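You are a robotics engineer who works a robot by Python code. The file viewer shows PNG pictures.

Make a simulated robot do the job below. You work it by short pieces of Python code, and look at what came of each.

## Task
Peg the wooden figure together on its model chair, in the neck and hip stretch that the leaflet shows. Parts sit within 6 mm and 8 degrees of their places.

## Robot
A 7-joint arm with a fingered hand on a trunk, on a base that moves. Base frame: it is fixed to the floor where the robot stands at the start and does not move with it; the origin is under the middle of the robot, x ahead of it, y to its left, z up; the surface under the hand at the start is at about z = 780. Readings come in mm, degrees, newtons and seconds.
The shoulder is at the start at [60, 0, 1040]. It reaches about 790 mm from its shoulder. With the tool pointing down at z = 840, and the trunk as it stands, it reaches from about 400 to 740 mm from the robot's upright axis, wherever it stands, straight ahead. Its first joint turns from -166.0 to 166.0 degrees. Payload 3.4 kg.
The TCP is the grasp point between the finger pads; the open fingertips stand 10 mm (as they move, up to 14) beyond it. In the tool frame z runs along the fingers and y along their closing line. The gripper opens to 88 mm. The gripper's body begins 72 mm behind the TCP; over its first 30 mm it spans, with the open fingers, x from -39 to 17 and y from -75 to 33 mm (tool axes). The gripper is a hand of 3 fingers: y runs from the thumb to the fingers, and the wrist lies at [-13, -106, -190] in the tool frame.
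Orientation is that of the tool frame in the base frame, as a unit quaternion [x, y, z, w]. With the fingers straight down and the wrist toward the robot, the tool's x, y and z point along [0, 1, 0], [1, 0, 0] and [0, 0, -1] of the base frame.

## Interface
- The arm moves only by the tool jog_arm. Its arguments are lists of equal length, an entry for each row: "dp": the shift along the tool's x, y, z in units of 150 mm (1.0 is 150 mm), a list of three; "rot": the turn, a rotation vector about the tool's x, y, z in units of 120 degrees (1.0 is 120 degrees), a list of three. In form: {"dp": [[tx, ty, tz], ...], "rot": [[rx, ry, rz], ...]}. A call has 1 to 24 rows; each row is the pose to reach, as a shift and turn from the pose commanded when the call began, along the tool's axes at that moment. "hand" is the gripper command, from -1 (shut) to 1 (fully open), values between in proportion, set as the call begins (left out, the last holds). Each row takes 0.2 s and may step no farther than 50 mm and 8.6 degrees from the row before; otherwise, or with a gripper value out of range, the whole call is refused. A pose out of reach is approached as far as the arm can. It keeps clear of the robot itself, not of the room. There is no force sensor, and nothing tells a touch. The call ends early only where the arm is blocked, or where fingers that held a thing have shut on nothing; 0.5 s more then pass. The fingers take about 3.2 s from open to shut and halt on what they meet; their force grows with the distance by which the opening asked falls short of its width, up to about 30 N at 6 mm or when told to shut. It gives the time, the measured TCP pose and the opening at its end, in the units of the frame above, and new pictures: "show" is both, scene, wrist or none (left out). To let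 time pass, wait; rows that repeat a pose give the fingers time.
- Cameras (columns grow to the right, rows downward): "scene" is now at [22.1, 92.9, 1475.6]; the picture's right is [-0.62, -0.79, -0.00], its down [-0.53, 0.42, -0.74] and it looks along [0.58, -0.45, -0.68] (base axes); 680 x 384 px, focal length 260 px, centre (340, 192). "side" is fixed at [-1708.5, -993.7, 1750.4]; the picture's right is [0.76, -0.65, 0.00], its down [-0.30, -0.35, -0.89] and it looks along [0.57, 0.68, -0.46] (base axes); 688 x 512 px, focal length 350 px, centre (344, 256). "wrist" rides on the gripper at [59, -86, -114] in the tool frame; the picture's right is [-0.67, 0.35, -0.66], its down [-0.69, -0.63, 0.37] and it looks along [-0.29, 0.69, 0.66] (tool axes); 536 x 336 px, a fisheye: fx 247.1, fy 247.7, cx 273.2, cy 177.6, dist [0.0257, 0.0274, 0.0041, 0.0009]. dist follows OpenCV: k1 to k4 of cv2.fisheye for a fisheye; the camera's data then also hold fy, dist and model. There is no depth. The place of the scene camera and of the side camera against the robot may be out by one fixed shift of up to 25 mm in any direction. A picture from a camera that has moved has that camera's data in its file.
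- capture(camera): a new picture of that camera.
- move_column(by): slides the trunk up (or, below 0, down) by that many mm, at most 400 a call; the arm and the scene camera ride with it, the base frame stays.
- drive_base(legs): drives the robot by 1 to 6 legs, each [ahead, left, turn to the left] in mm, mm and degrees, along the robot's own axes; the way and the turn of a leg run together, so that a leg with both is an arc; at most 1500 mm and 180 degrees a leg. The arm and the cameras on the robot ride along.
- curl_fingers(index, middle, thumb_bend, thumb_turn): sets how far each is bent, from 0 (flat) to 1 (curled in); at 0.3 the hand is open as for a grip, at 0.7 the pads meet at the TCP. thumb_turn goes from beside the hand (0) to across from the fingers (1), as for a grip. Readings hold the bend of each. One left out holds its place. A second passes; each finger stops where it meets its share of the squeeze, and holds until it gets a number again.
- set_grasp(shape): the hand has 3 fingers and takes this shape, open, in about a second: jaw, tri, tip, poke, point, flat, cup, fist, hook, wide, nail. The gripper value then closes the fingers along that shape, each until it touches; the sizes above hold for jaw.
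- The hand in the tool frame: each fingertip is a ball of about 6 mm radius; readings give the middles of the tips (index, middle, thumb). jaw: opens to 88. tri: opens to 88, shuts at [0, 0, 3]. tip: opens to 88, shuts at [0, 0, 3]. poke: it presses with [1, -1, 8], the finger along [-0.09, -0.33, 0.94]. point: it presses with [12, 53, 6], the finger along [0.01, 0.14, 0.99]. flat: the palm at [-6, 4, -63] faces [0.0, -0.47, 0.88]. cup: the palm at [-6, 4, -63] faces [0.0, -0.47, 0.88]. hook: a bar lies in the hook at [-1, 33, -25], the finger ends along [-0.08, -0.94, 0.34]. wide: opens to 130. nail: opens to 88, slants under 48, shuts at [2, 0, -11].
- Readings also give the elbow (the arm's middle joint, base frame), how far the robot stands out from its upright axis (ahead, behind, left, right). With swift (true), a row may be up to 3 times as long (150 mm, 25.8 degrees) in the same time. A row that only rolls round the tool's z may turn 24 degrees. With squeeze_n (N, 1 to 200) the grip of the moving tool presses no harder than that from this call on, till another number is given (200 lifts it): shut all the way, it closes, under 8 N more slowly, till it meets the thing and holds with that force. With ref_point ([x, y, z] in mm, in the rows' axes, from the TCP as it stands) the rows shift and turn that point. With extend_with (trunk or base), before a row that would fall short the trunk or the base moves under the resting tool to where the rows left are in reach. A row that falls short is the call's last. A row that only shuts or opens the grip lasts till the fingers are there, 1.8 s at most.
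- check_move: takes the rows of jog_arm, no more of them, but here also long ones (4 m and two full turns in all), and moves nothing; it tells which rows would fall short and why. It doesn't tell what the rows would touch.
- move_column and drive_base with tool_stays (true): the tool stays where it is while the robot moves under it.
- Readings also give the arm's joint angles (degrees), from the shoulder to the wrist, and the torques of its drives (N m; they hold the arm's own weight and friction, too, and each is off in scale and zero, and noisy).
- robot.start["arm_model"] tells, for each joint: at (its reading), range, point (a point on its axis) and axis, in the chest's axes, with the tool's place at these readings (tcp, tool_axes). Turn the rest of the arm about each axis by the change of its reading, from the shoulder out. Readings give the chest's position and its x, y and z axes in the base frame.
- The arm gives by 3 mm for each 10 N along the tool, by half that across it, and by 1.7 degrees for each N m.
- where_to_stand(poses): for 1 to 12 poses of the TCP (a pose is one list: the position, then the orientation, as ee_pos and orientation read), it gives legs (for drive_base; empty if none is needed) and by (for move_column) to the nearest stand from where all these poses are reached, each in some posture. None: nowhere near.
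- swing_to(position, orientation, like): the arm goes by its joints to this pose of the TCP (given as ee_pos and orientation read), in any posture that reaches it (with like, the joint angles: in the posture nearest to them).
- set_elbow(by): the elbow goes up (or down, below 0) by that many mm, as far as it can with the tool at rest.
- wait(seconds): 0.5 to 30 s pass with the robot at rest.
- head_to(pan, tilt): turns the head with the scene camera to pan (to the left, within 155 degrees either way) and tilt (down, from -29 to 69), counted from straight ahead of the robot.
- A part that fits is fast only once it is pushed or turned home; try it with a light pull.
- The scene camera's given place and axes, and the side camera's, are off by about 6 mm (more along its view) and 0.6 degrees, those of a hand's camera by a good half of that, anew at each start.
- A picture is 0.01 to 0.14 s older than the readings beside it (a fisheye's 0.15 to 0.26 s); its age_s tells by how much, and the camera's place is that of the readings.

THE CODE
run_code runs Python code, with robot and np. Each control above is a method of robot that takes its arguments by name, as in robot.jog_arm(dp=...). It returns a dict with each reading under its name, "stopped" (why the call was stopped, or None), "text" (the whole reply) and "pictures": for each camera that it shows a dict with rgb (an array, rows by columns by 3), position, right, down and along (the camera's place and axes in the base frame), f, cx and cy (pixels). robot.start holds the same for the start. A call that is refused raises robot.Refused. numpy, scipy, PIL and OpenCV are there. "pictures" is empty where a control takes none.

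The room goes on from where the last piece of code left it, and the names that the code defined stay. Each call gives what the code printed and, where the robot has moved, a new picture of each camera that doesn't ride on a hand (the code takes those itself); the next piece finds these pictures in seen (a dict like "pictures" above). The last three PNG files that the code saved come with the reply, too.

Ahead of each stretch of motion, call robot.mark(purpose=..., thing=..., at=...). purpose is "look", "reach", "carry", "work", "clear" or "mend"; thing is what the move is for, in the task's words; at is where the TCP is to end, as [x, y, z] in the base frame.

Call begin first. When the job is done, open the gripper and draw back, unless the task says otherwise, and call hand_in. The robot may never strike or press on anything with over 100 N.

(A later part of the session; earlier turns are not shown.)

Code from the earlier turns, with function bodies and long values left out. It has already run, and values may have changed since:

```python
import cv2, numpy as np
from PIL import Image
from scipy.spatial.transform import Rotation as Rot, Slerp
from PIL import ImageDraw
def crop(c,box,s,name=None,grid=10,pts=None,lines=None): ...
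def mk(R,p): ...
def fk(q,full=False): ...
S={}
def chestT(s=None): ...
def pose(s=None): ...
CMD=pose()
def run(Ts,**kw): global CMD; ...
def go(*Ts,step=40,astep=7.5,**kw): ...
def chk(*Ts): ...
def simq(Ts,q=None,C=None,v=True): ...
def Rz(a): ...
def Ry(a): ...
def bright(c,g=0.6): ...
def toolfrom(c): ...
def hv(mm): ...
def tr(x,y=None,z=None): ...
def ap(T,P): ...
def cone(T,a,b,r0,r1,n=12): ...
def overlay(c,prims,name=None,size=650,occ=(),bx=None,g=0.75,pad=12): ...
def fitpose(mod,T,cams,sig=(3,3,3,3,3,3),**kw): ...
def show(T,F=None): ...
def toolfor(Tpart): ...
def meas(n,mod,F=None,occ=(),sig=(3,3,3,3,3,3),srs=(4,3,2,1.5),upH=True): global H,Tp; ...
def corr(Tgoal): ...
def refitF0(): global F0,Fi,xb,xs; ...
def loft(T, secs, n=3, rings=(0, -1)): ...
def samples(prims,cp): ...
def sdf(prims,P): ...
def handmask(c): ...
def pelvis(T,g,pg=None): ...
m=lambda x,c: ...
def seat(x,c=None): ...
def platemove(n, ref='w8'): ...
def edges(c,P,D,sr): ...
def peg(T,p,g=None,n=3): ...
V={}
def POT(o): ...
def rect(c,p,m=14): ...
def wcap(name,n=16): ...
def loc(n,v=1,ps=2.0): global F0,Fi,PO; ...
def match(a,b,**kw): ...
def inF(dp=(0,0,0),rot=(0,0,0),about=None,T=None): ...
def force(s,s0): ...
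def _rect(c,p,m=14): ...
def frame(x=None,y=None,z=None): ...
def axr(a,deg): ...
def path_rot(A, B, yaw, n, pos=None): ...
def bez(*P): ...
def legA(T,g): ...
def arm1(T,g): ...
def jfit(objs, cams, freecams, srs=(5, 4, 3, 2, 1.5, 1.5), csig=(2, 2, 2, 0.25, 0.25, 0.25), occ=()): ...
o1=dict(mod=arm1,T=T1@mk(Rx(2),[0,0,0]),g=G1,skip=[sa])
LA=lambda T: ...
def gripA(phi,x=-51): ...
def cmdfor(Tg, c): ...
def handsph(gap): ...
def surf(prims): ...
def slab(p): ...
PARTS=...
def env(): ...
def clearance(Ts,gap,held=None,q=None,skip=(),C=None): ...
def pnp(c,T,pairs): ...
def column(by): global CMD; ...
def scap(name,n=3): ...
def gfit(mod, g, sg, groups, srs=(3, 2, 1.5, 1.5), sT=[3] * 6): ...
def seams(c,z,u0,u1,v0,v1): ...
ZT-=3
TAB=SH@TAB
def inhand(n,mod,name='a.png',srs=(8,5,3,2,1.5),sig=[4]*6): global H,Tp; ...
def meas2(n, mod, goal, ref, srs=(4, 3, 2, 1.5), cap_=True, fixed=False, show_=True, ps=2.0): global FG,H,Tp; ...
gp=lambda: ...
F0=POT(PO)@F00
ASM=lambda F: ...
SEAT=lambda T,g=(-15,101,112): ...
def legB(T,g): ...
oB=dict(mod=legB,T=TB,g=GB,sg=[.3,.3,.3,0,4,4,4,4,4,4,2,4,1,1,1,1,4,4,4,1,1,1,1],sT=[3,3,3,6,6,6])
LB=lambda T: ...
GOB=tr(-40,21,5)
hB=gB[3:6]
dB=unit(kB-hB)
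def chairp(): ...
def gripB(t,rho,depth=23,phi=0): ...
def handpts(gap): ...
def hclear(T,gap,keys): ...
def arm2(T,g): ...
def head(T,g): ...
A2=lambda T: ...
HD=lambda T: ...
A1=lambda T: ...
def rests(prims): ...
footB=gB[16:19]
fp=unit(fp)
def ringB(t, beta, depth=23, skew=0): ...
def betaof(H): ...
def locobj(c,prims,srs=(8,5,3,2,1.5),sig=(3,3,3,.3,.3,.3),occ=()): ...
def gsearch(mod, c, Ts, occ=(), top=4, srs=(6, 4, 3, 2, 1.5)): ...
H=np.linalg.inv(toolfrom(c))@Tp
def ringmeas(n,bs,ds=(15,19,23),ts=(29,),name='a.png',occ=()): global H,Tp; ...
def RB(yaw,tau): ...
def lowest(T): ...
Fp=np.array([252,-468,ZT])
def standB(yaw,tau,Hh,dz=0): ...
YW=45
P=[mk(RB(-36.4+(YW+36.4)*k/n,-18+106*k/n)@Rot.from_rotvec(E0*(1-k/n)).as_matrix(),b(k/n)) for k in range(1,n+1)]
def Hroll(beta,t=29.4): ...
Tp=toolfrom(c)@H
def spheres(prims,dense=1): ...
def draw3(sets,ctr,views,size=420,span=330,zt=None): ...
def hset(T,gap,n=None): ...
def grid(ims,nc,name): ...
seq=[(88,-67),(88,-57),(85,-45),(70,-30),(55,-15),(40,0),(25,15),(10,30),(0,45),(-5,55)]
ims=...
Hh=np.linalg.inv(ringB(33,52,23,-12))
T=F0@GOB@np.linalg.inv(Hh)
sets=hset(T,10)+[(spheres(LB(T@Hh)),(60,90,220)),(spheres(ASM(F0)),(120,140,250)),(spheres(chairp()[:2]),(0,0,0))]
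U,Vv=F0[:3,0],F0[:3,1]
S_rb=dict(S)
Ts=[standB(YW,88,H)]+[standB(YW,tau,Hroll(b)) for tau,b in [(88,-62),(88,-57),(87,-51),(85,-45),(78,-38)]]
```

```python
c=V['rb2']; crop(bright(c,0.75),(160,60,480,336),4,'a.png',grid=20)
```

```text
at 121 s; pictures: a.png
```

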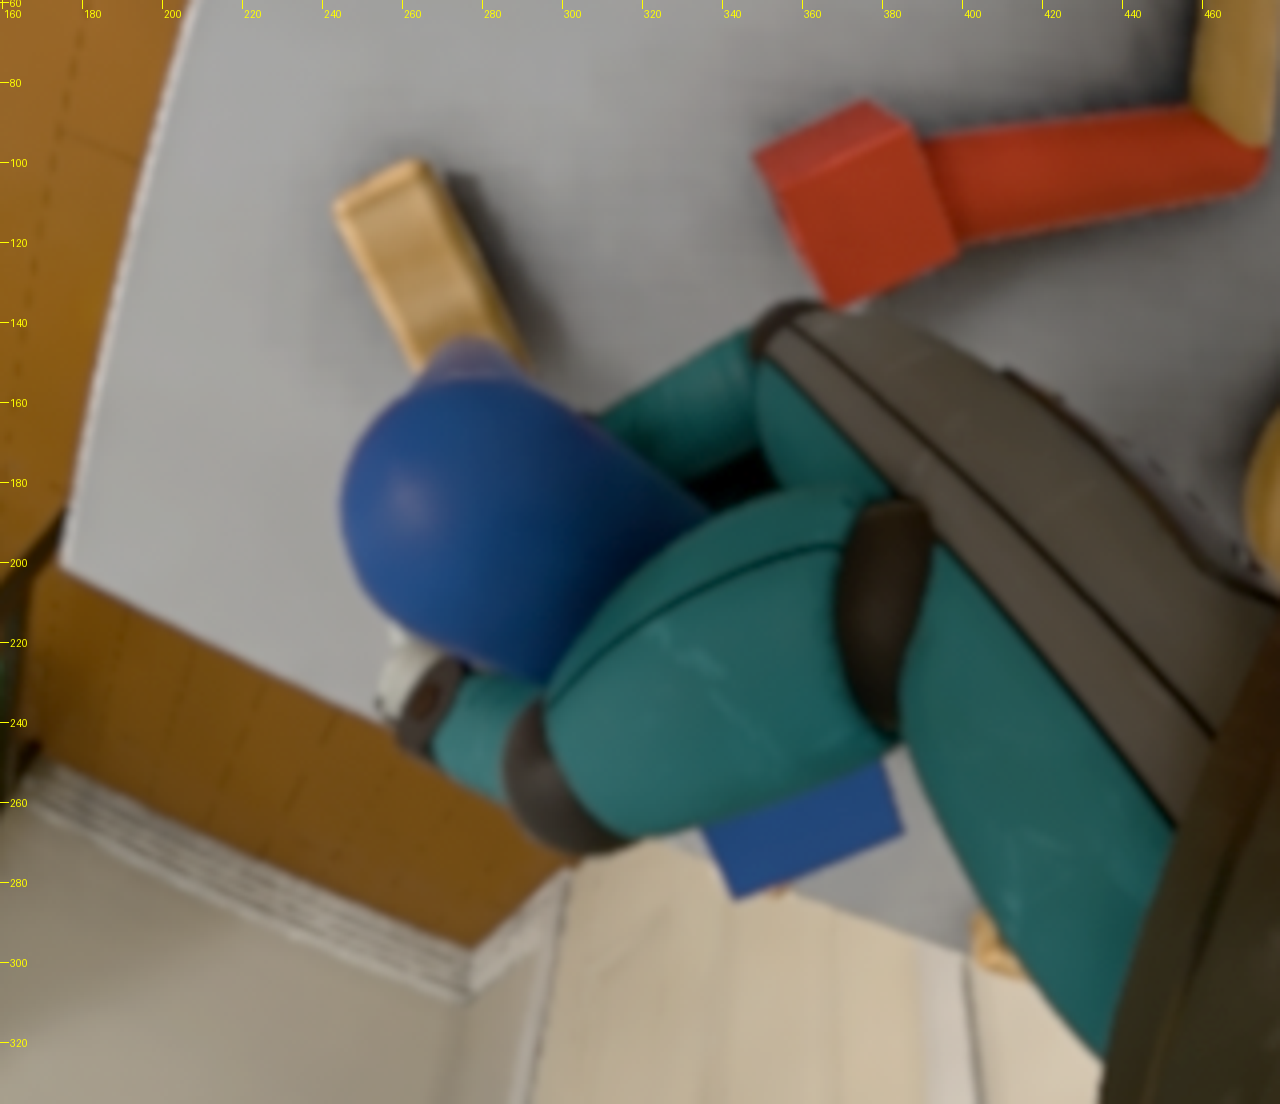

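```python
def ringsearch(n,bs,ts=(24,30,36),ds=(22,28),sks=(-15,0,15),phs=(-15,0,15),cap_=True,name='a.png',occ=(),dys=(0,5)):
    global Tp,H
    c=wcap(n) if cap_ else V[n]; T0=toolfrom(c)
    cands=[T0@tr(0,dy,-d)@mk(Ry(ph),[0,0,0])@np.linalg.inv(ringB(t,b,0,sk)) for b in bs for d in ds for t in ts for sk in sks for ph in phs for dy in dys]
    Tp=gsearch(LB,c,cands,occ=list(occ)+thumbocc(T0),top=6); H=np.linalg.inv(T0)@Tp; s=surf(LB(Tp))
    print(betaof(H),S['fingertips'],S['bend'],'lowest above table',round((s[:,2]-s[:,3]).min()-ZT,1),'foot',ap(Tp,footB))
    overlay(c,LB(Tp),name,900,occ=thumbocc(T0)); return c
def thumbocc(T): return [cone(T,[0,-30,-36],[-3,-40,-58],12,14,0)]
c=ringsearch('rb2',[-55,-45,-35,-25,-15],cap_=False)
```

```text
scores [np.float64(0.35), np.float64(0.27), np.float64(0.23), np.float64(0.23), np.float64(0.23), np.float64(0.12)]
{'beta': np.float64(-27.3), 't': np.float64(31.8), 'axis_at': array([  0. ,  -0.8, -15.9]), 'axis_dir': array([ 0.94, -0.17,  0.29])} [[3.9, 5.9, 1.8], [-9.3, 10.2, 2.2], [0.9, -3.6, 0.1]] [0.71, 0.67, 0.65, 1.0] lowest above table 12.2 foot [ 271.617 -496.655  815.98 ]
at 121 s; pictures: a.png
```

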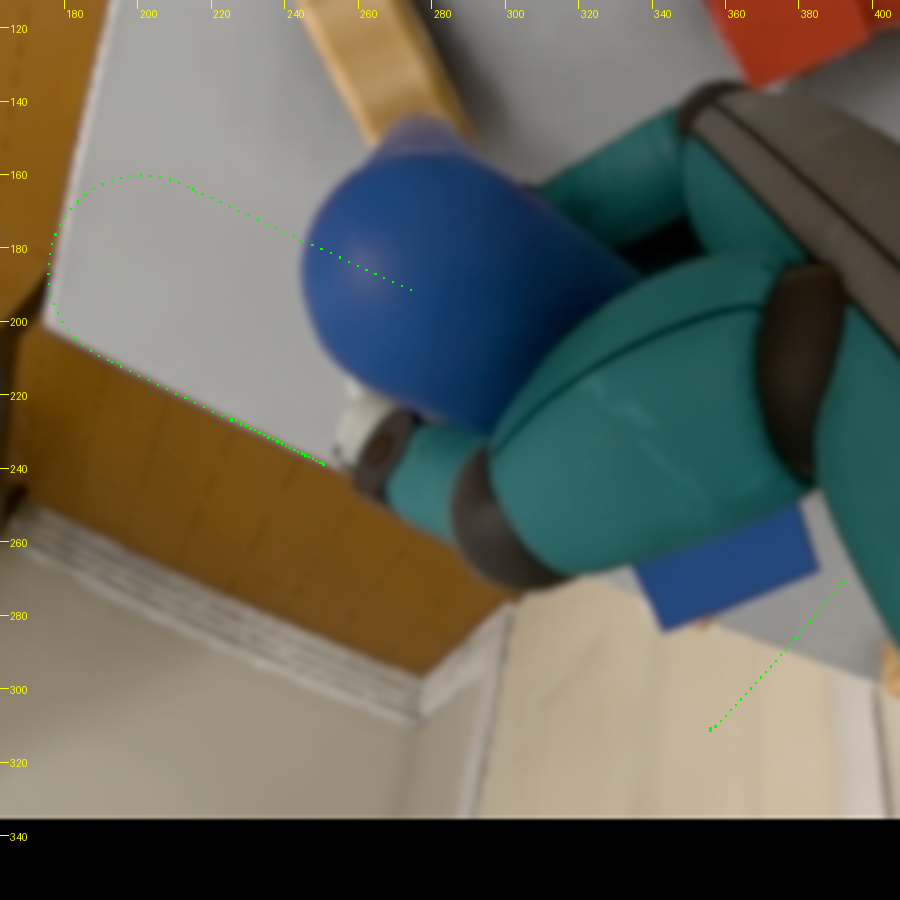

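```python
g=oB['g']; c=V['rb2']; T0=toolfrom(c)
T=pnp(c,T0@np.linalg.inv(ringB(50,-38,23)),[(g[6:9],(277,186)),(g[9:12],(277,153)),(g[16:19]+[-26.3,0,0],(254,105)),((17.7,16.8,32),(343.5,284)),((17.7,16.8,0),(385.5,267))])
Tp=fitpose(LB,T,[c],sig=[5]*6,srs=(4,3,2,1.5),occ=thumbocc(T0)); H=np.linalg.inv(T0)@Tp
def rep(c):
    s=surf(LB(Tp)); print(betaof(H),S['fingertips'],S['bend'],'lowest',np.round(lowest(Tp)-[0,0,ZT],1),'foot',ap(Tp,footB)); overlay(c,LB(Tp),'a.png',900,occ=thumbocc(toolfrom(c)))
rep(c)
def view(T,gap,Tp_,name='b.png'):
    ax=T[:3,0].copy(); ax[2]=0; rr=np.cross([0,0,1],ax)
    grid(draw3(hset(T,gap)+[(spheres(LB(Tp_)),(60,90,220)),(spheres(A1(o1['T'])),(220,60,60))],T[:3,3]-[0,0,20],[(rr,[0,0,1]),(ax,[0,0,1]),(rr,ax)],size=450,span=300,zt=ZT),3,name)
view(T0,10,Tp)
```

```text
pnp res [-0.   0.1 -0.8  0.   0.6  0.1 -0.1 -0.5  0.4  0.3]
x [-0.39, 1.12, 0.5, -0.95, -0.47, -0.64] 
 sd [0.09, 0.2, 0.14, 0.09, 0.1, 0.06] med 0.21 n 50
{'beta': np.float64(-54.8), 't': np.float64(46.8), 'axis_at': array([  0. ,   3.3, -39.1]), 'axis_dir': array([ 0.82, -0.52, -0.24])} [[3.9, 5.9, 1.8], [-9.3, 10.2, 2.2], [0.9, -3.6, 0.1]] [0.71, 0.67, 0.65, 1.0] lowest [ 261.8 -388.9   -1.7] foot [ 270.231 -413.06   790.605]
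at 121 s; pictures: a.png, b.png
```

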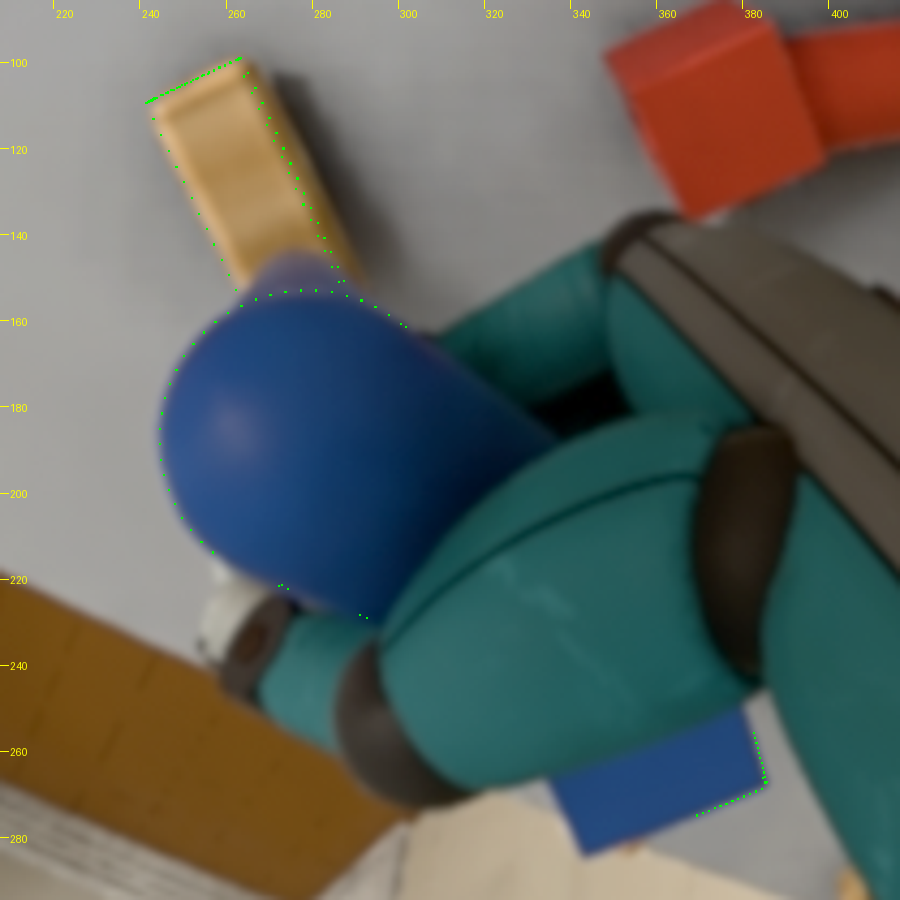

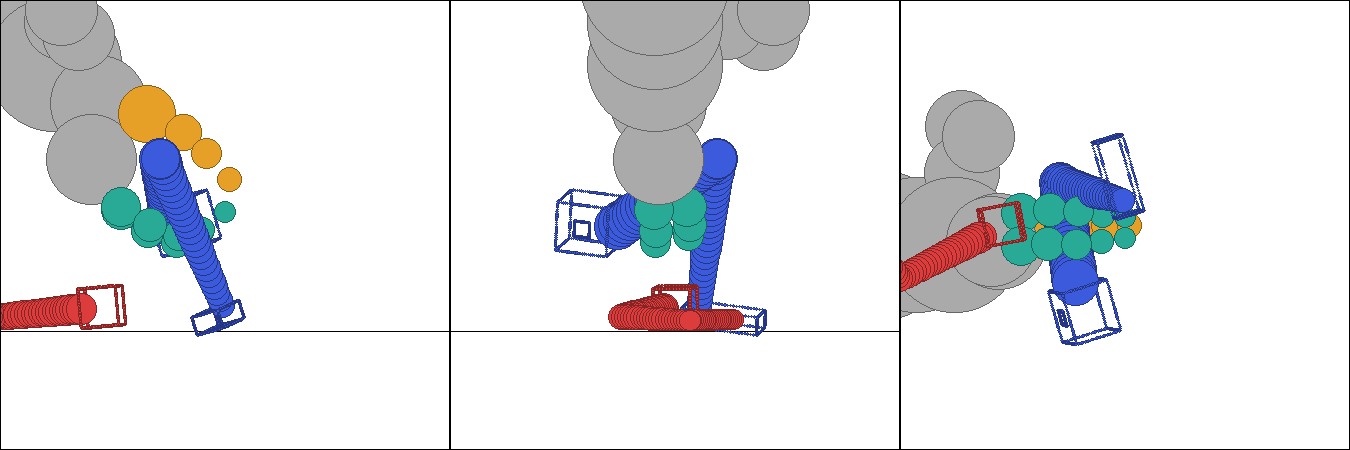

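```python
print(show(TAB))
from scipy.optimize import minimize
sB=spheres(LB(np.eye(4))); comB=np.array([-47.5,6.9,29.2])
def restB(x):
    R=Rot.from_euler('xy',x,degrees=True).as_matrix(); return (R@comB)[2]-((sB[:,:3]@R.T)[:,2]-sB[:,3]).min()
o=minimize(restB,[5,-22],method='Nelder-Mead'); Rr=Rot.from_euler('xy',o.x,degrees=True).as_matrix(); z0=-((sB[:,:3]@Rr.T)[:,2]-sB[:,3]).min()
print(o.x,z0,'thigh dir',Rr@dB,'fp',Rr@fp,[ (t,round((Rr@(hB+t*dB))[2]+z0,1)) for t in (10,25,40,81)])
def restT(xy,az,t=30):
    d=Rr@dB; R=Rz(az-np.degrees(np.arctan2(d[1],d[0])))@Rr; p=R@(hB+t*dB); return mk(R,[xy[0]-p[0],xy[1]-p[1],ZT+z0])
E=env(); edge=np.array([np.r_[ap(TAB,[0,y,0]),1] for y in range(0,600,4)]+[np.r_[ap(TAB,[x,0,0]),1] for x in range(0,600,4)])
def others(): return [(spheres([p[:-1]+(6,) for p in E[k]]),(220,60,60)) for k in('arm1','arm2','head','spare','torso')]+[(edge,(0,0,0))]
Tr=restT((300,-490),125)
grid(draw3(others()+[(spheres(LB(Tp)),(60,90,220)),(spheres(LB(Tr)),(160,190,250))]+hset(pose(),10,14),np.array([340,-470,800.]),[([0,-1,0],[1,0,0])],size=900,span=500),1,'a.png')
Hh=np.linalg.inv(ringB(25,88,5,0)); T=F0@GOB@np.linalg.inv(Hh)
sets=hset(T,24)+[(spheres(LB(T@Hh)),(60,90,220)),(spheres(ASM(F0)),(120,140,250)),(spheres(chairp()[:2]),(0,0,0))]
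grid(draw3(sets,ap(F0,[-50,0,30]),[(U,[0,0,1]),(-Vv,[0,0,1]),(Vv,U),(-U,[0,0,1])],size=500,span=350),2,'b.png')
for gp in (24,34,44): print(hclear(T,gp,['legA','pelvis','chair']))
print(show(T)); simq([T])
```

```text
([142.7, -512.0, 781.5], [0.0, 0.0, -21.3])
[  0.576 -21.51 ] 8.35723657806549 thigh dir [-0.798  0.602 -0.02 ] fp [-0.603 -0.797  0.045] [(10, np.float64(15.1)), (25, np.float64(14.8)), (40, np.float64(14.5)), (81, np.float64(13.7))]
legA:19(11) pelvis:3(1) chair:5(1)
legA:16(2) pelvis:4(1) chair:4(1)
legA:13(2) pelvis:6(1) chair:2(1)
([514.6, -30.4, 927.6], [-161.7, -15.5, 120.0])
q [-164.  -84.  -85.  108. -164.   39.  164.] worst 1.4973
at 121 s; pictures: a.png, b.png
```

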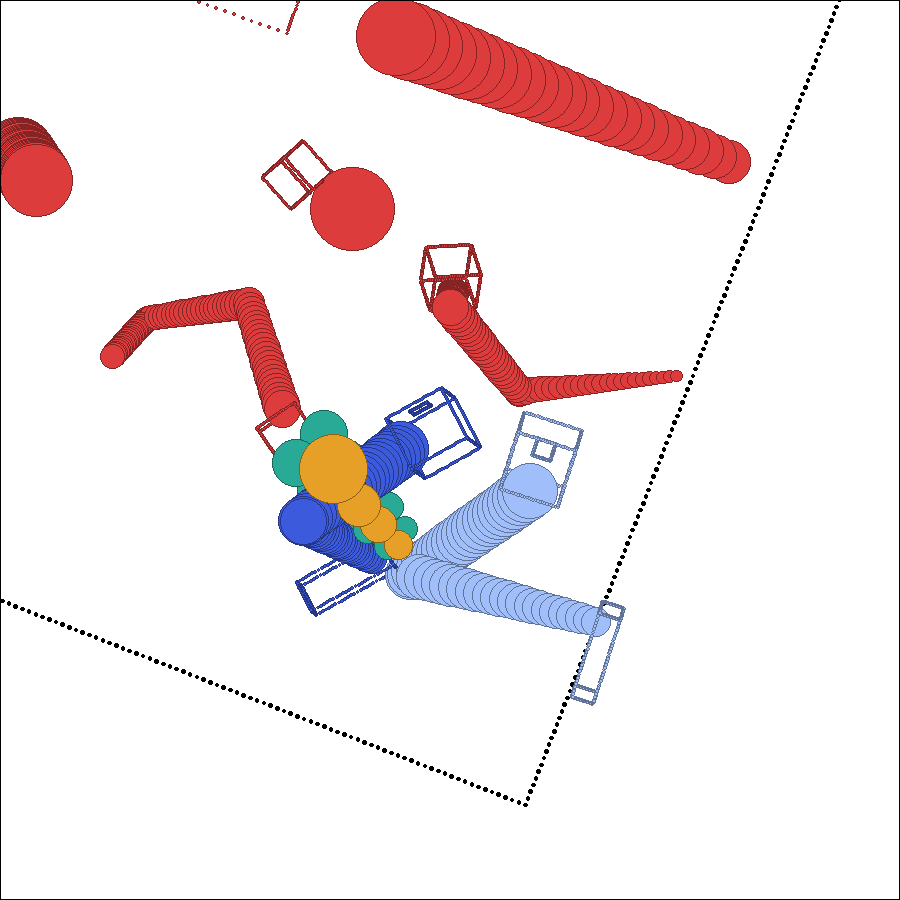

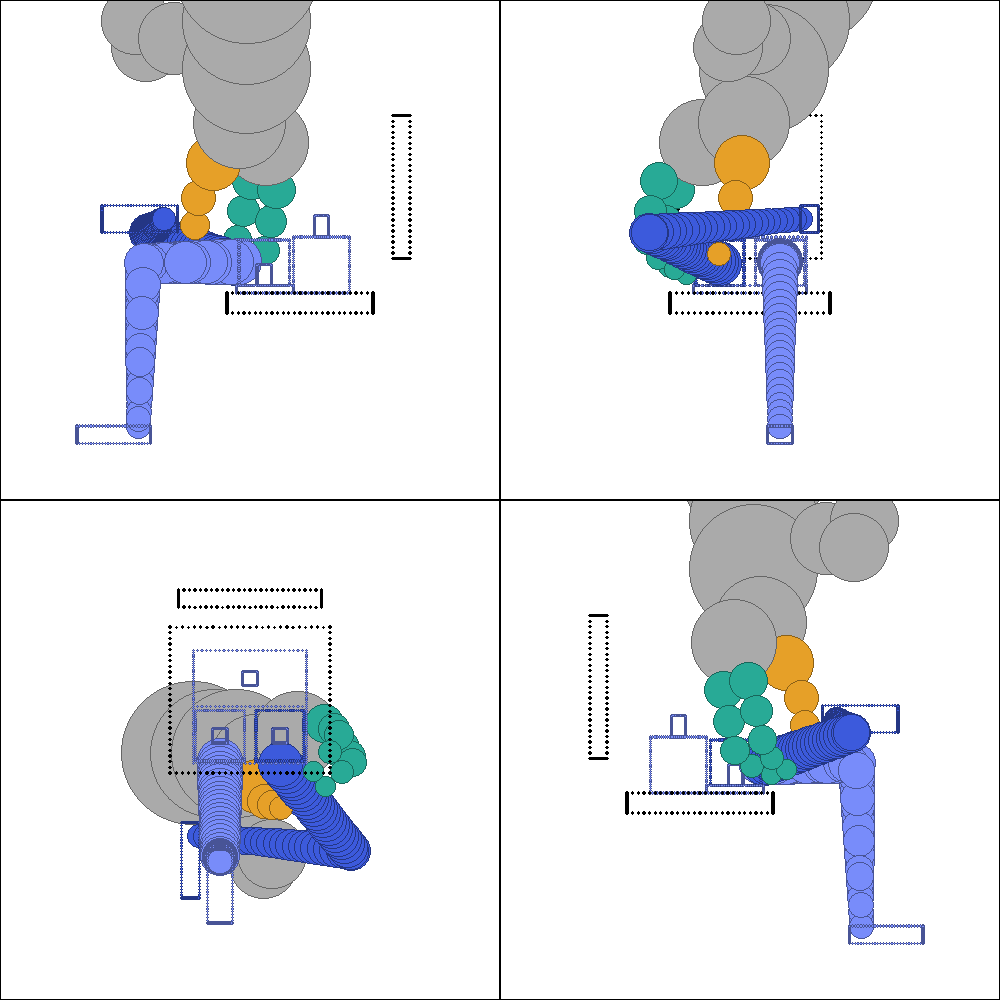

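```python
d=np.array([-56,-76,0.]); f=bez([0,0,0],[0,0,18],d+[0,0,18],d)
Ts=[tr(f(s))@CMD for s in np.linspace(0,1,8)[1:]]
chk(*Ts); clearance(Ts[::2],10,lambda T:LB(T@H),skip=('table',))
robot.mark(purpose='carry',thing='crossed leg (to lay it upright for a new grip)',at=Ts[-1][:3,3].round().tolist())
r=run(Ts,squeeze_n=12)
c=wcap('rb3'); T0=toolfrom(c); Tp=fitpose(LB,T0@H,[c],sig=[5]*6,srs=(8,5,3,2,1.5),occ=thumbocc(T0)); H=np.linalg.inv(T0)@Tp; rep(c); view(T0,10,Tp)
```

```text
every row is in reach
fingertips at the last pose, as now bent (base frame): [[229.0, -513.0, 867.0], [239.0, -521.0, 863.0], [231.0, -515.0, 877.0]]
0 [ 286 -443  882] [  20  -84 -147  107 -113   63  -82] ERR1.045 hand8-arm1 40 | arm0-legA 345 | part4-arm2 44
1 [ 267 -469  889] [  15  -84 -147  105 -108   62  -82] ERR1.032 hand10-arm1 63 | arm0-legA 345 | part4-arm2 57
2 [ 244 -500  886] [  11  -84 -147  101 -102   62  -83] ERR1.030 hand14-arm1 83 | arm0-legA 345 | part4-arm2 71
3 [ 233 -515  875] [  11  -84 -147  101 -101   63  -83] ERR1.043 hand14-arm1 84 | arm0-legA 345 | part4-arm2 74
t 123.1 pos [231.6, -514.7, 873.7] gap 3.7 err(world) [-1.4  0.1 -1.6] roterr(world) [ 0.09  0.11 -0.06] q [-96.7, -66.7, -128.3, 70.7, -91.6, 82.0, -62.7] stopped None
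x [3.57, 4.51, 5.56, -1.1, -2.29, 1.87] 
 sd [0.11, 0.24, 0.11, 0.13, 0.11, 0.09] med 0.19 n 37
{'beta': np.float64(-55.0), 't': np.float64(47.5), 'axis_at': array([  0. ,  -1.3, -38.1]), 'axis_dir': array([ 0.84, -0.48, -0.27])} [[4.0, 5.1, 1.5], [-9.5, 4.5, 2.1], [-0.6, -0.9, 0.5]] [0.71, 0.71, 0.73, 1.0] lowest [ 204.  -469.     2.1] foot [ 211.577 -492.861  795.558]
at 123 s; pictures: scene, side, a.png, b.png
```

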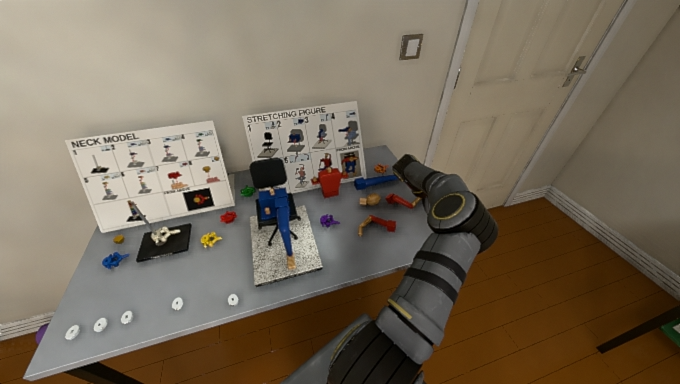

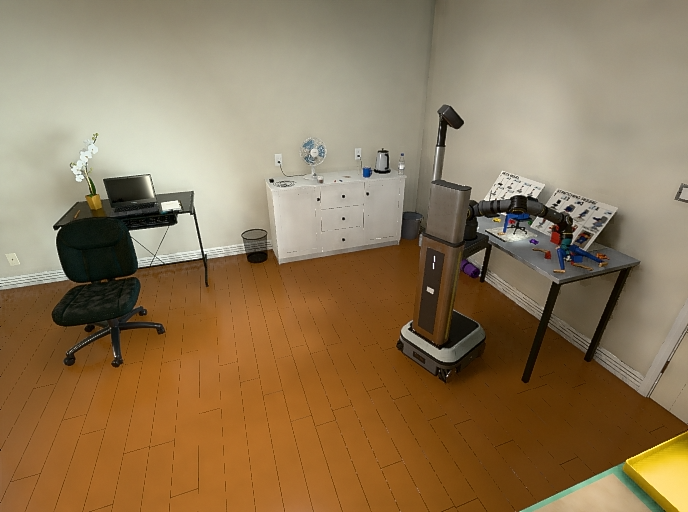

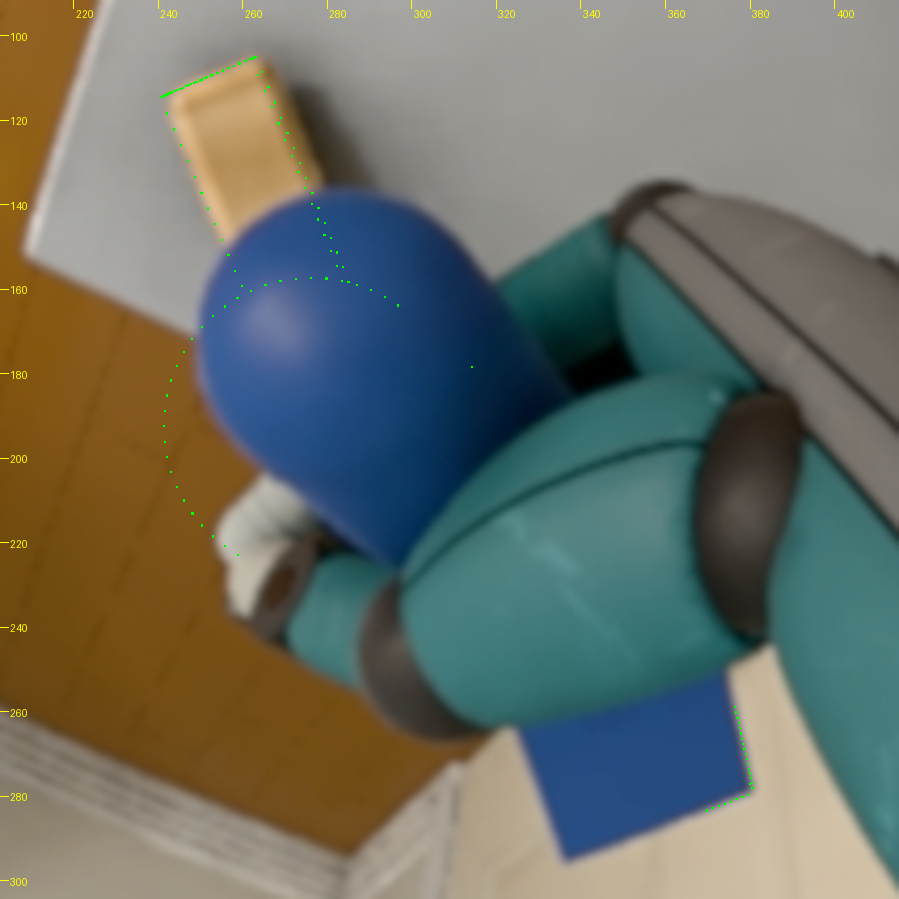

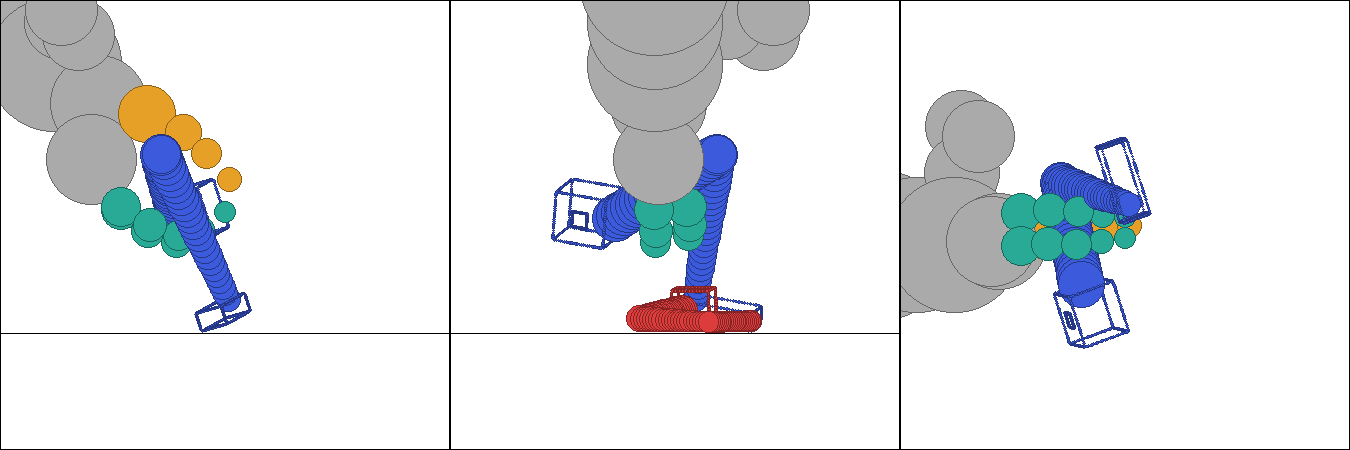

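```python
c=V['rb3']; Tt=toolfrom(c); gB=oB['g']
T=pnp(c,Tp,[(gB[6:9],(283,170)),(gB[16:19]+[-26.3,0,0],(254,112)),((17.7,16.8,32),(336,295.5)),((17.7,16.8,0),(381,278.5))])
Tp=fitpose(LB,T,[c],sig=[5]*6,srs=(4,3,2,1.5)); H=np.linalg.inv(Tt)@Tp; rep(c); view(Tt,4,Tp)
```

```text
pnp res [-0.  -0.  -0.1 -0.   0.3 -0.2 -0.3  0.3]
x [-0.47, 1.02, 0.28, -0.25, -0.27, -1.21] 
 sd [0.09, 0.15, 0.07, 0.08, 0.06, 0.08] med 0.19 n 54
{'beta': np.float64(-52.7), 't': np.float64(43.9), 'axis_at': array([  0. ,   2.9, -40.7]), 'axis_dir': array([ 0.85, -0.4 , -0.33])} [[4.0, 5.1, 1.5], [-9.5, 4.5, 2.1], [-0.6, -0.9, 0.5]] [0.71, 0.71, 0.73, 1.0] lowest [ 203.8 -470.5   -0.3] foot [ 210.722 -493.544  795.05 ]
at 123 s; pictures: a.png, b.png
```

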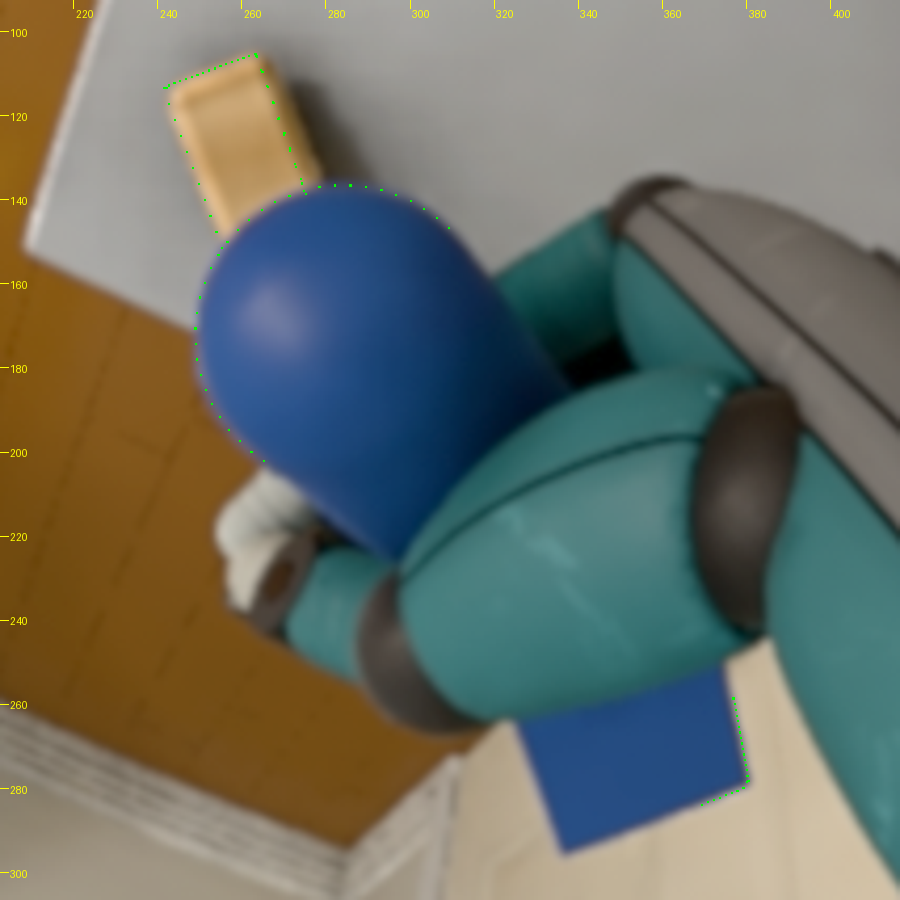

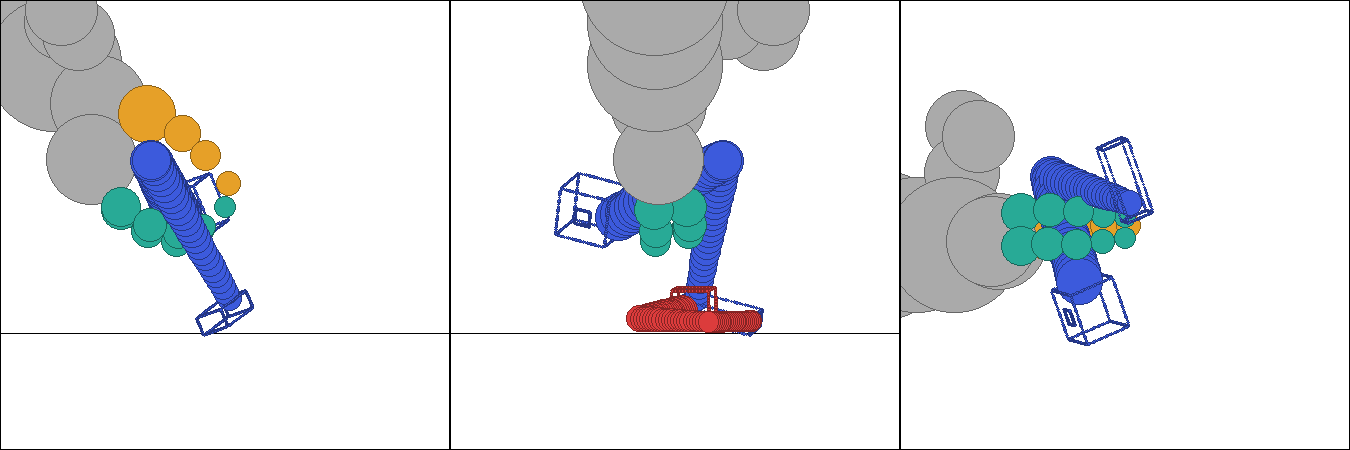

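```python
am=robot.start['arm_model']; print(am['tcp'],am['tool_axes'])
import dis,types,builtins
for Tc_ in (mk(Rot.from_matrix(np.array(am['tool_axes']).T).as_matrix(),am['tcp']),):
    T0=Tc_; print(show(chestT()@fk(S['joint angles']),pose()))
def gl(code):
    s={i.argval for i in dis.get_instructions(code) if i.opname=='LOAD_GLOBAL'}
    for k in code.co_consts:
        if isinstance(k,types.CodeType): s|=gl(k)
    return s
used={}
for n_,f_ in list(globals().items()):
    if isinstance(f_,types.FunctionType) and f_.__globals__ is globals():
        for k in gl(f_.__code__):
            if k in globals() and not callable(globals()[k]) and not isinstance(globals()[k],types.ModuleType): used.setdefault(k,[]).append(n_)
print({k:v[:3] for k,v in used.items()})
from scipy.spatial.transform import Slerp
pt=hB+40*dB; p0=ap(H,pt); foot0=ap(Tp,footB); print(p0, np.degrees(np.arctan2(*(Tp[:3,:3]@dB)[1::-1])))
Rend=restT((0,0),117)[:3,:3]; Rend=axr(Rz(117-90)@[1,0,0],9)@Rend; Rend=axr(Rend@dB,-2)@Rend
sl=Slerp([0,1],Rot.from_matrix([Tp[:3,:3],Rend])); FOLD=[]; ims=[]
for s in np.linspace(0,1,17)[1:]:
    Tl=mk(sl(s).as_matrix(),[0,0,0]); f0=ap(Tl,footB); Tl=tr(foot0[0]-f0[0],foot0[1]-f0[1],ZT-lowest(Tl)[2])@Tl
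    R=RB(45,78*(1-s)+3*s); w=min(1,s*1.3); p=p0*(1-w)+np.array([0,0,-14.])*w; T=mk(R,ap(Tl,pt)-R@p); T[2,3]=max(T[2,3],ZT+14); FOLD.append(T)
    print(round(s,2),np.round(T[:3,3]),np.round(ap(Tl,pt)),np.round(lowest(Tl)),betaof(np.linalg.inv(T)@Tl)['beta'],hclear(T,20,['arm1','arm2','table']))
    if len(FOLD)%4==0: ims+=draw3(others()+hset(T,18,14)+[(spheres(LB(Tl)),(60,90,220))],np.array([270,-470,830.]),[([-1,-1,0],[0,0,1]),([0,-1,0],[1,0,0])],size=400,span=300,zt=ZT)
grid(ims,4,'a.png'); chk(*FOLD); simq(FOLD)
```

```text
[314.1, -250.8, 59.8] [[0.0005, 1.0, -0.0001], [1.0, -0.0005, -0.0013], [-0.0013, -0.0001, -1.0]]
([-1.2, 1.3, -1.0], [-0.0, 0.1, -0.1])
{'robot': ['cap', 'run', 'chk'], 'JP': ['fk'], 'q0': ['fk'], 'T0': ['fk'], 'JA': ['fk'], 'S': ['chestT', 'pose', 'status'], 'QR': ['ik'], 'w0': ['vcam', 'refitF0'], 'TC': ['vcam', 'fromcam', 'wcap'], 'CMD': ['status', 'run', 'go'], 'Lx': ['vview'], 'LH': ['vview'], 'Lo': ['vview'], 'HM': ['vview'], 'Ly': ['vview'], 'KX': ['wcap', 'ba', 'px'], 'V': ['wcap', 'loc', 'meas2'], 'SCT': ['scap'], 'COL': ['scap'], 'FIXSC': ['scap'], 'SCD': ['scap'], 'SC': ['scap'], 'PO': ['scap', 'loc'], 'KEY': ['rect', 'loc'], 'PL': ['rect', 'match', 'ba'], 'RC': ['rect'], 'W': ['rect', 'match', 'ba'], 'MT': ['match', 'match2', 'loc'], 'MU': ['ba', 'match2', 'meas'], 'TC0': ['ba'], 'KS': ['ba'], 'SIG': ['ba'], 'H': ['rep', 'toolfor', 'meas'], 'ZT': ['rep', 'ringmeas', 'ringsearch'], 'Tp': ['rep', 'meas', 'corr'], 'footB': ['rep', 'ringmeas', 'ringsearch'], 'K0': ['Kof'], 'yy': ['handmask'], 'xx': ['handmask'], 'LUM': ['edges'], 'GAM': ['edges'], 'F0': ['loc', 'chair', 'meas'], 'F00': ['loc', 'POT'], 'GP': ['PEL'], 'xs': ['refitF0'], 'Fi': ['refitF0'], 'w3': ['refitF0'], 'xb': ['refitF0'], 'w2': ['refitF0'], 'PG': ['peg'], 'xp': ['md'],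 'HM2': ['_rect'], 'oA': ['LA'], 'PARTS': ['env'], 'TAB': ['env'], 'SF': ['meas2'], 'FG': ['meas2'], 'GOA': ['ASM'], 'oB': ['LB'], 'hB': ['gripB', 'ringB', 'betaof'], 'TB': ['gripB'], 'dB': ['gripB', 'ringB', 'betaof'], 'o2': ['A2'], 'oH': ['HD'], 'o1': ['A1', 'view'], 'fp': ['ringB', 'betaof'], 'DOWN': ['RB'], 'Fp': ['standB'], 'sB': ['restB'], 'comB': ['restB'], 'Rr': ['restT'], 'z0': ['restT'], 'edge': ['others'], 'E': ['others']}
[ -3.301   4.496 -39.464] 119.47774538357241
0.06 [ 237. -508.  869.] [ 266. -484.  876.] [ 203. -471.  782.] -43.6 arm1:74(49) arm2:79(29) table:46(6)
0.12 [ 243. -502.  864.] [ 269. -480.  873.] [ 202. -472.  781.] -34.6 arm1:71(49) arm2:79(29) table:44(6)
0.19 [ 248. -495.  859.] [ 272. -475.  870.] [ 201. -473.  781.] -25.6 arm1:70(49) arm2:79(28) table:42(6)
0.25 [ 254. -489.  853.] [ 275. -471.  867.] [ 203. -472.  782.] -16.7 arm1:69(10) arm2:78(28) table:40(6)
0.31 [ 259. -483.  848.] [ 278. -466.  863.] [ 201. -473.  782.] -7.8 arm1:63(8) arm2:78(6) table:38(6)
0.38 [ 263. -476.  843.] [ 280. -462.  859.] [ 200. -474.  782.] 1.1 arm1:56(8) arm2:77(6) table:36(4)
0.44 [ 268. -470.  838.] [ 282. -458.  854.] [ 199. -475.  782.] 9.9 arm1:50(8) arm2:76(6) table:33(4)
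0.5 [ 272. -465.  833.] [ 284. -454.  849.] [ 198. -476.  782.] 18.7 arm1:44(8) arm2:76(6) table:31(4)
0.56 [ 276. -459.  828.] [ 286. -451.  844.] [ 197. -477.  782.] 27.4 arm1:38(6) arm2:76(6) table:28(0)
0.62 [ 279. -454.  823.] [ 287. -447.  839.] [ 196. -478.  782.] 36.1 arm1:31(6) arm2:77(6) table:24(0)
0.69 [ 282. -450.  818.] [ 288. -444.  833.] [ 194. -479.  782.] 44.8 arm1:26(6) arm2:78(6) table:20(0)
0.75 [ 284. -445.  813.] [ 288. -441.  827.] [ 193. -481.  782.] 53.4 arm1:22(6) arm2:79(6) table:16(0)
0.81 [ 285. -442.  807.] [ 288. -439.  820.] [ 192. -482.  782.] 62.0 arm1:19(6) arm2:80(6) table:11(0)
0.88 [ 286. -439.  800.] [ 288. -437.  813.] [ 191. -483.  782.] 70.5 arm1:16(6) arm2:81(6) table:5(0)
0.94 [ 286. -436.  796.] [ 288. -435.  807.] [ 190. -484.  782.] 79.1 arm1:16(6) arm2:83(6) table:2(0)
1.0 [ 286. -434.  796.] [ 287. -433.  803.] [ 306. -480.  781.] 87.6 arm1:17(6) arm2:85(6) table:4(0)
every row is in reach
fingertips at the last pose, as now bent (base frame): [[286.0, -427.0, 791.0], [295.0, -436.0, 791.0], [285.0, -434.0, 793.0]]
q [ -80.  -84. -111.   55.  -38.   80. -100.] worst 0.0001
at 123 s; pictures: scene, side, a.png
```

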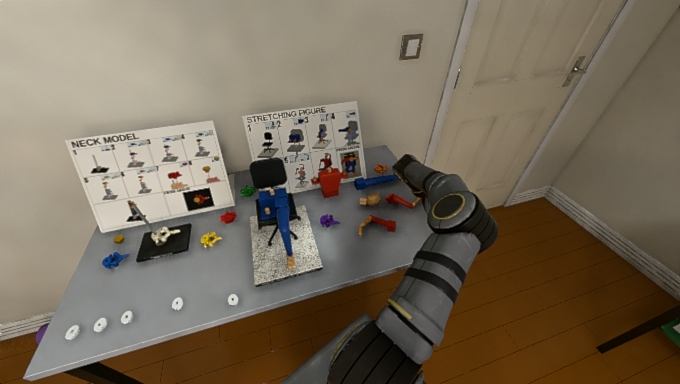

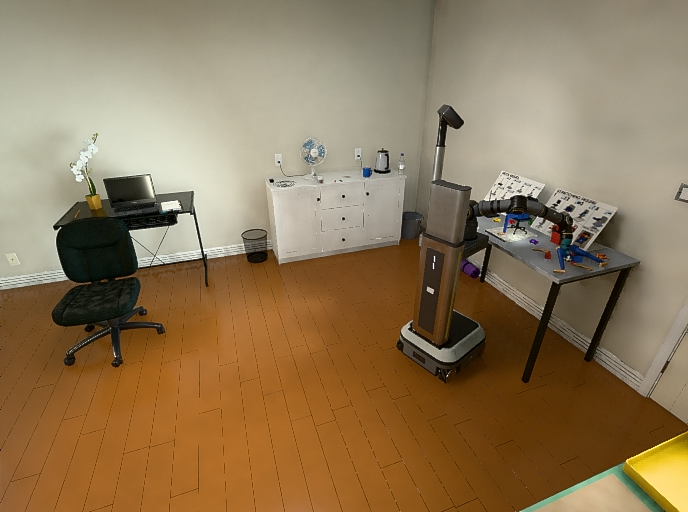

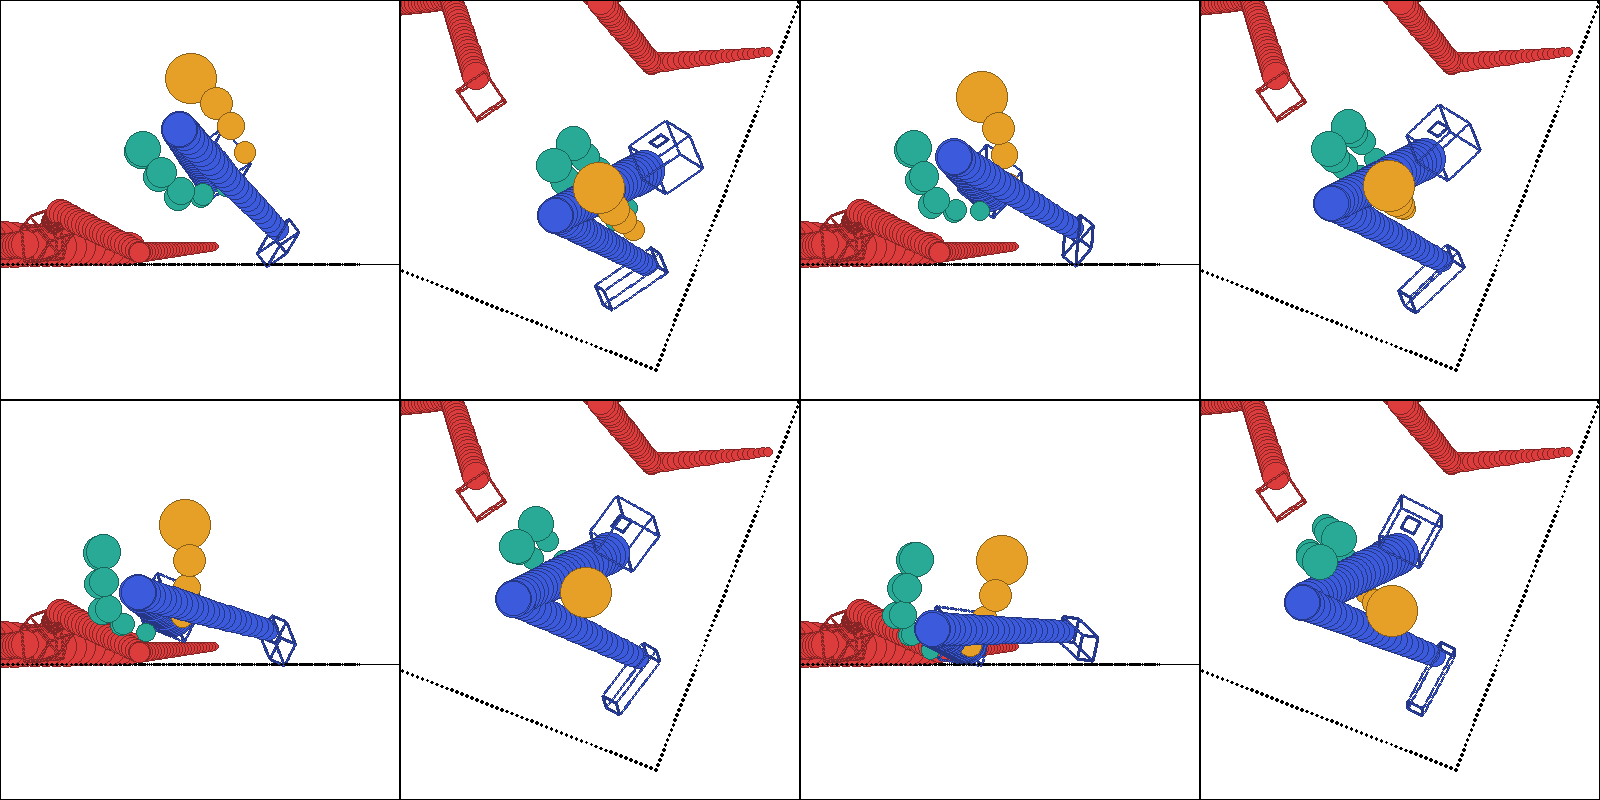

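```python
robot.mark(purpose='carry',thing='crossed leg (to lay it upright for a new grip)',at=FOLD[-1][:3,3].round().tolist())
r=run(FOLD[:12],hand=hv(15))
c=wcap('rb4'); crop(bright(c,0.75),(100,60,460,336),3.5,'a.png',grid=20); print(S['fingertips'],S['bend'])
```

```text
t 126.3 pos [284.2, -445.6, 811.1] gap 13.6 err(world) [ 0.  -0.3 -1.8] roterr(world) [-0.04  0.13  0.06] q [-82.8, -74.7, -115.5, 64.8, -48.8, 73.9, -88.7] stopped None
[[3.5, 9.7, 3.3], [-9.1, 11.0, 2.6], [-0.2, -8.6, 1.0]] [0.67, 0.66, 0.65, 1.0]
at 126 s; pictures: scene, side, a.png
```

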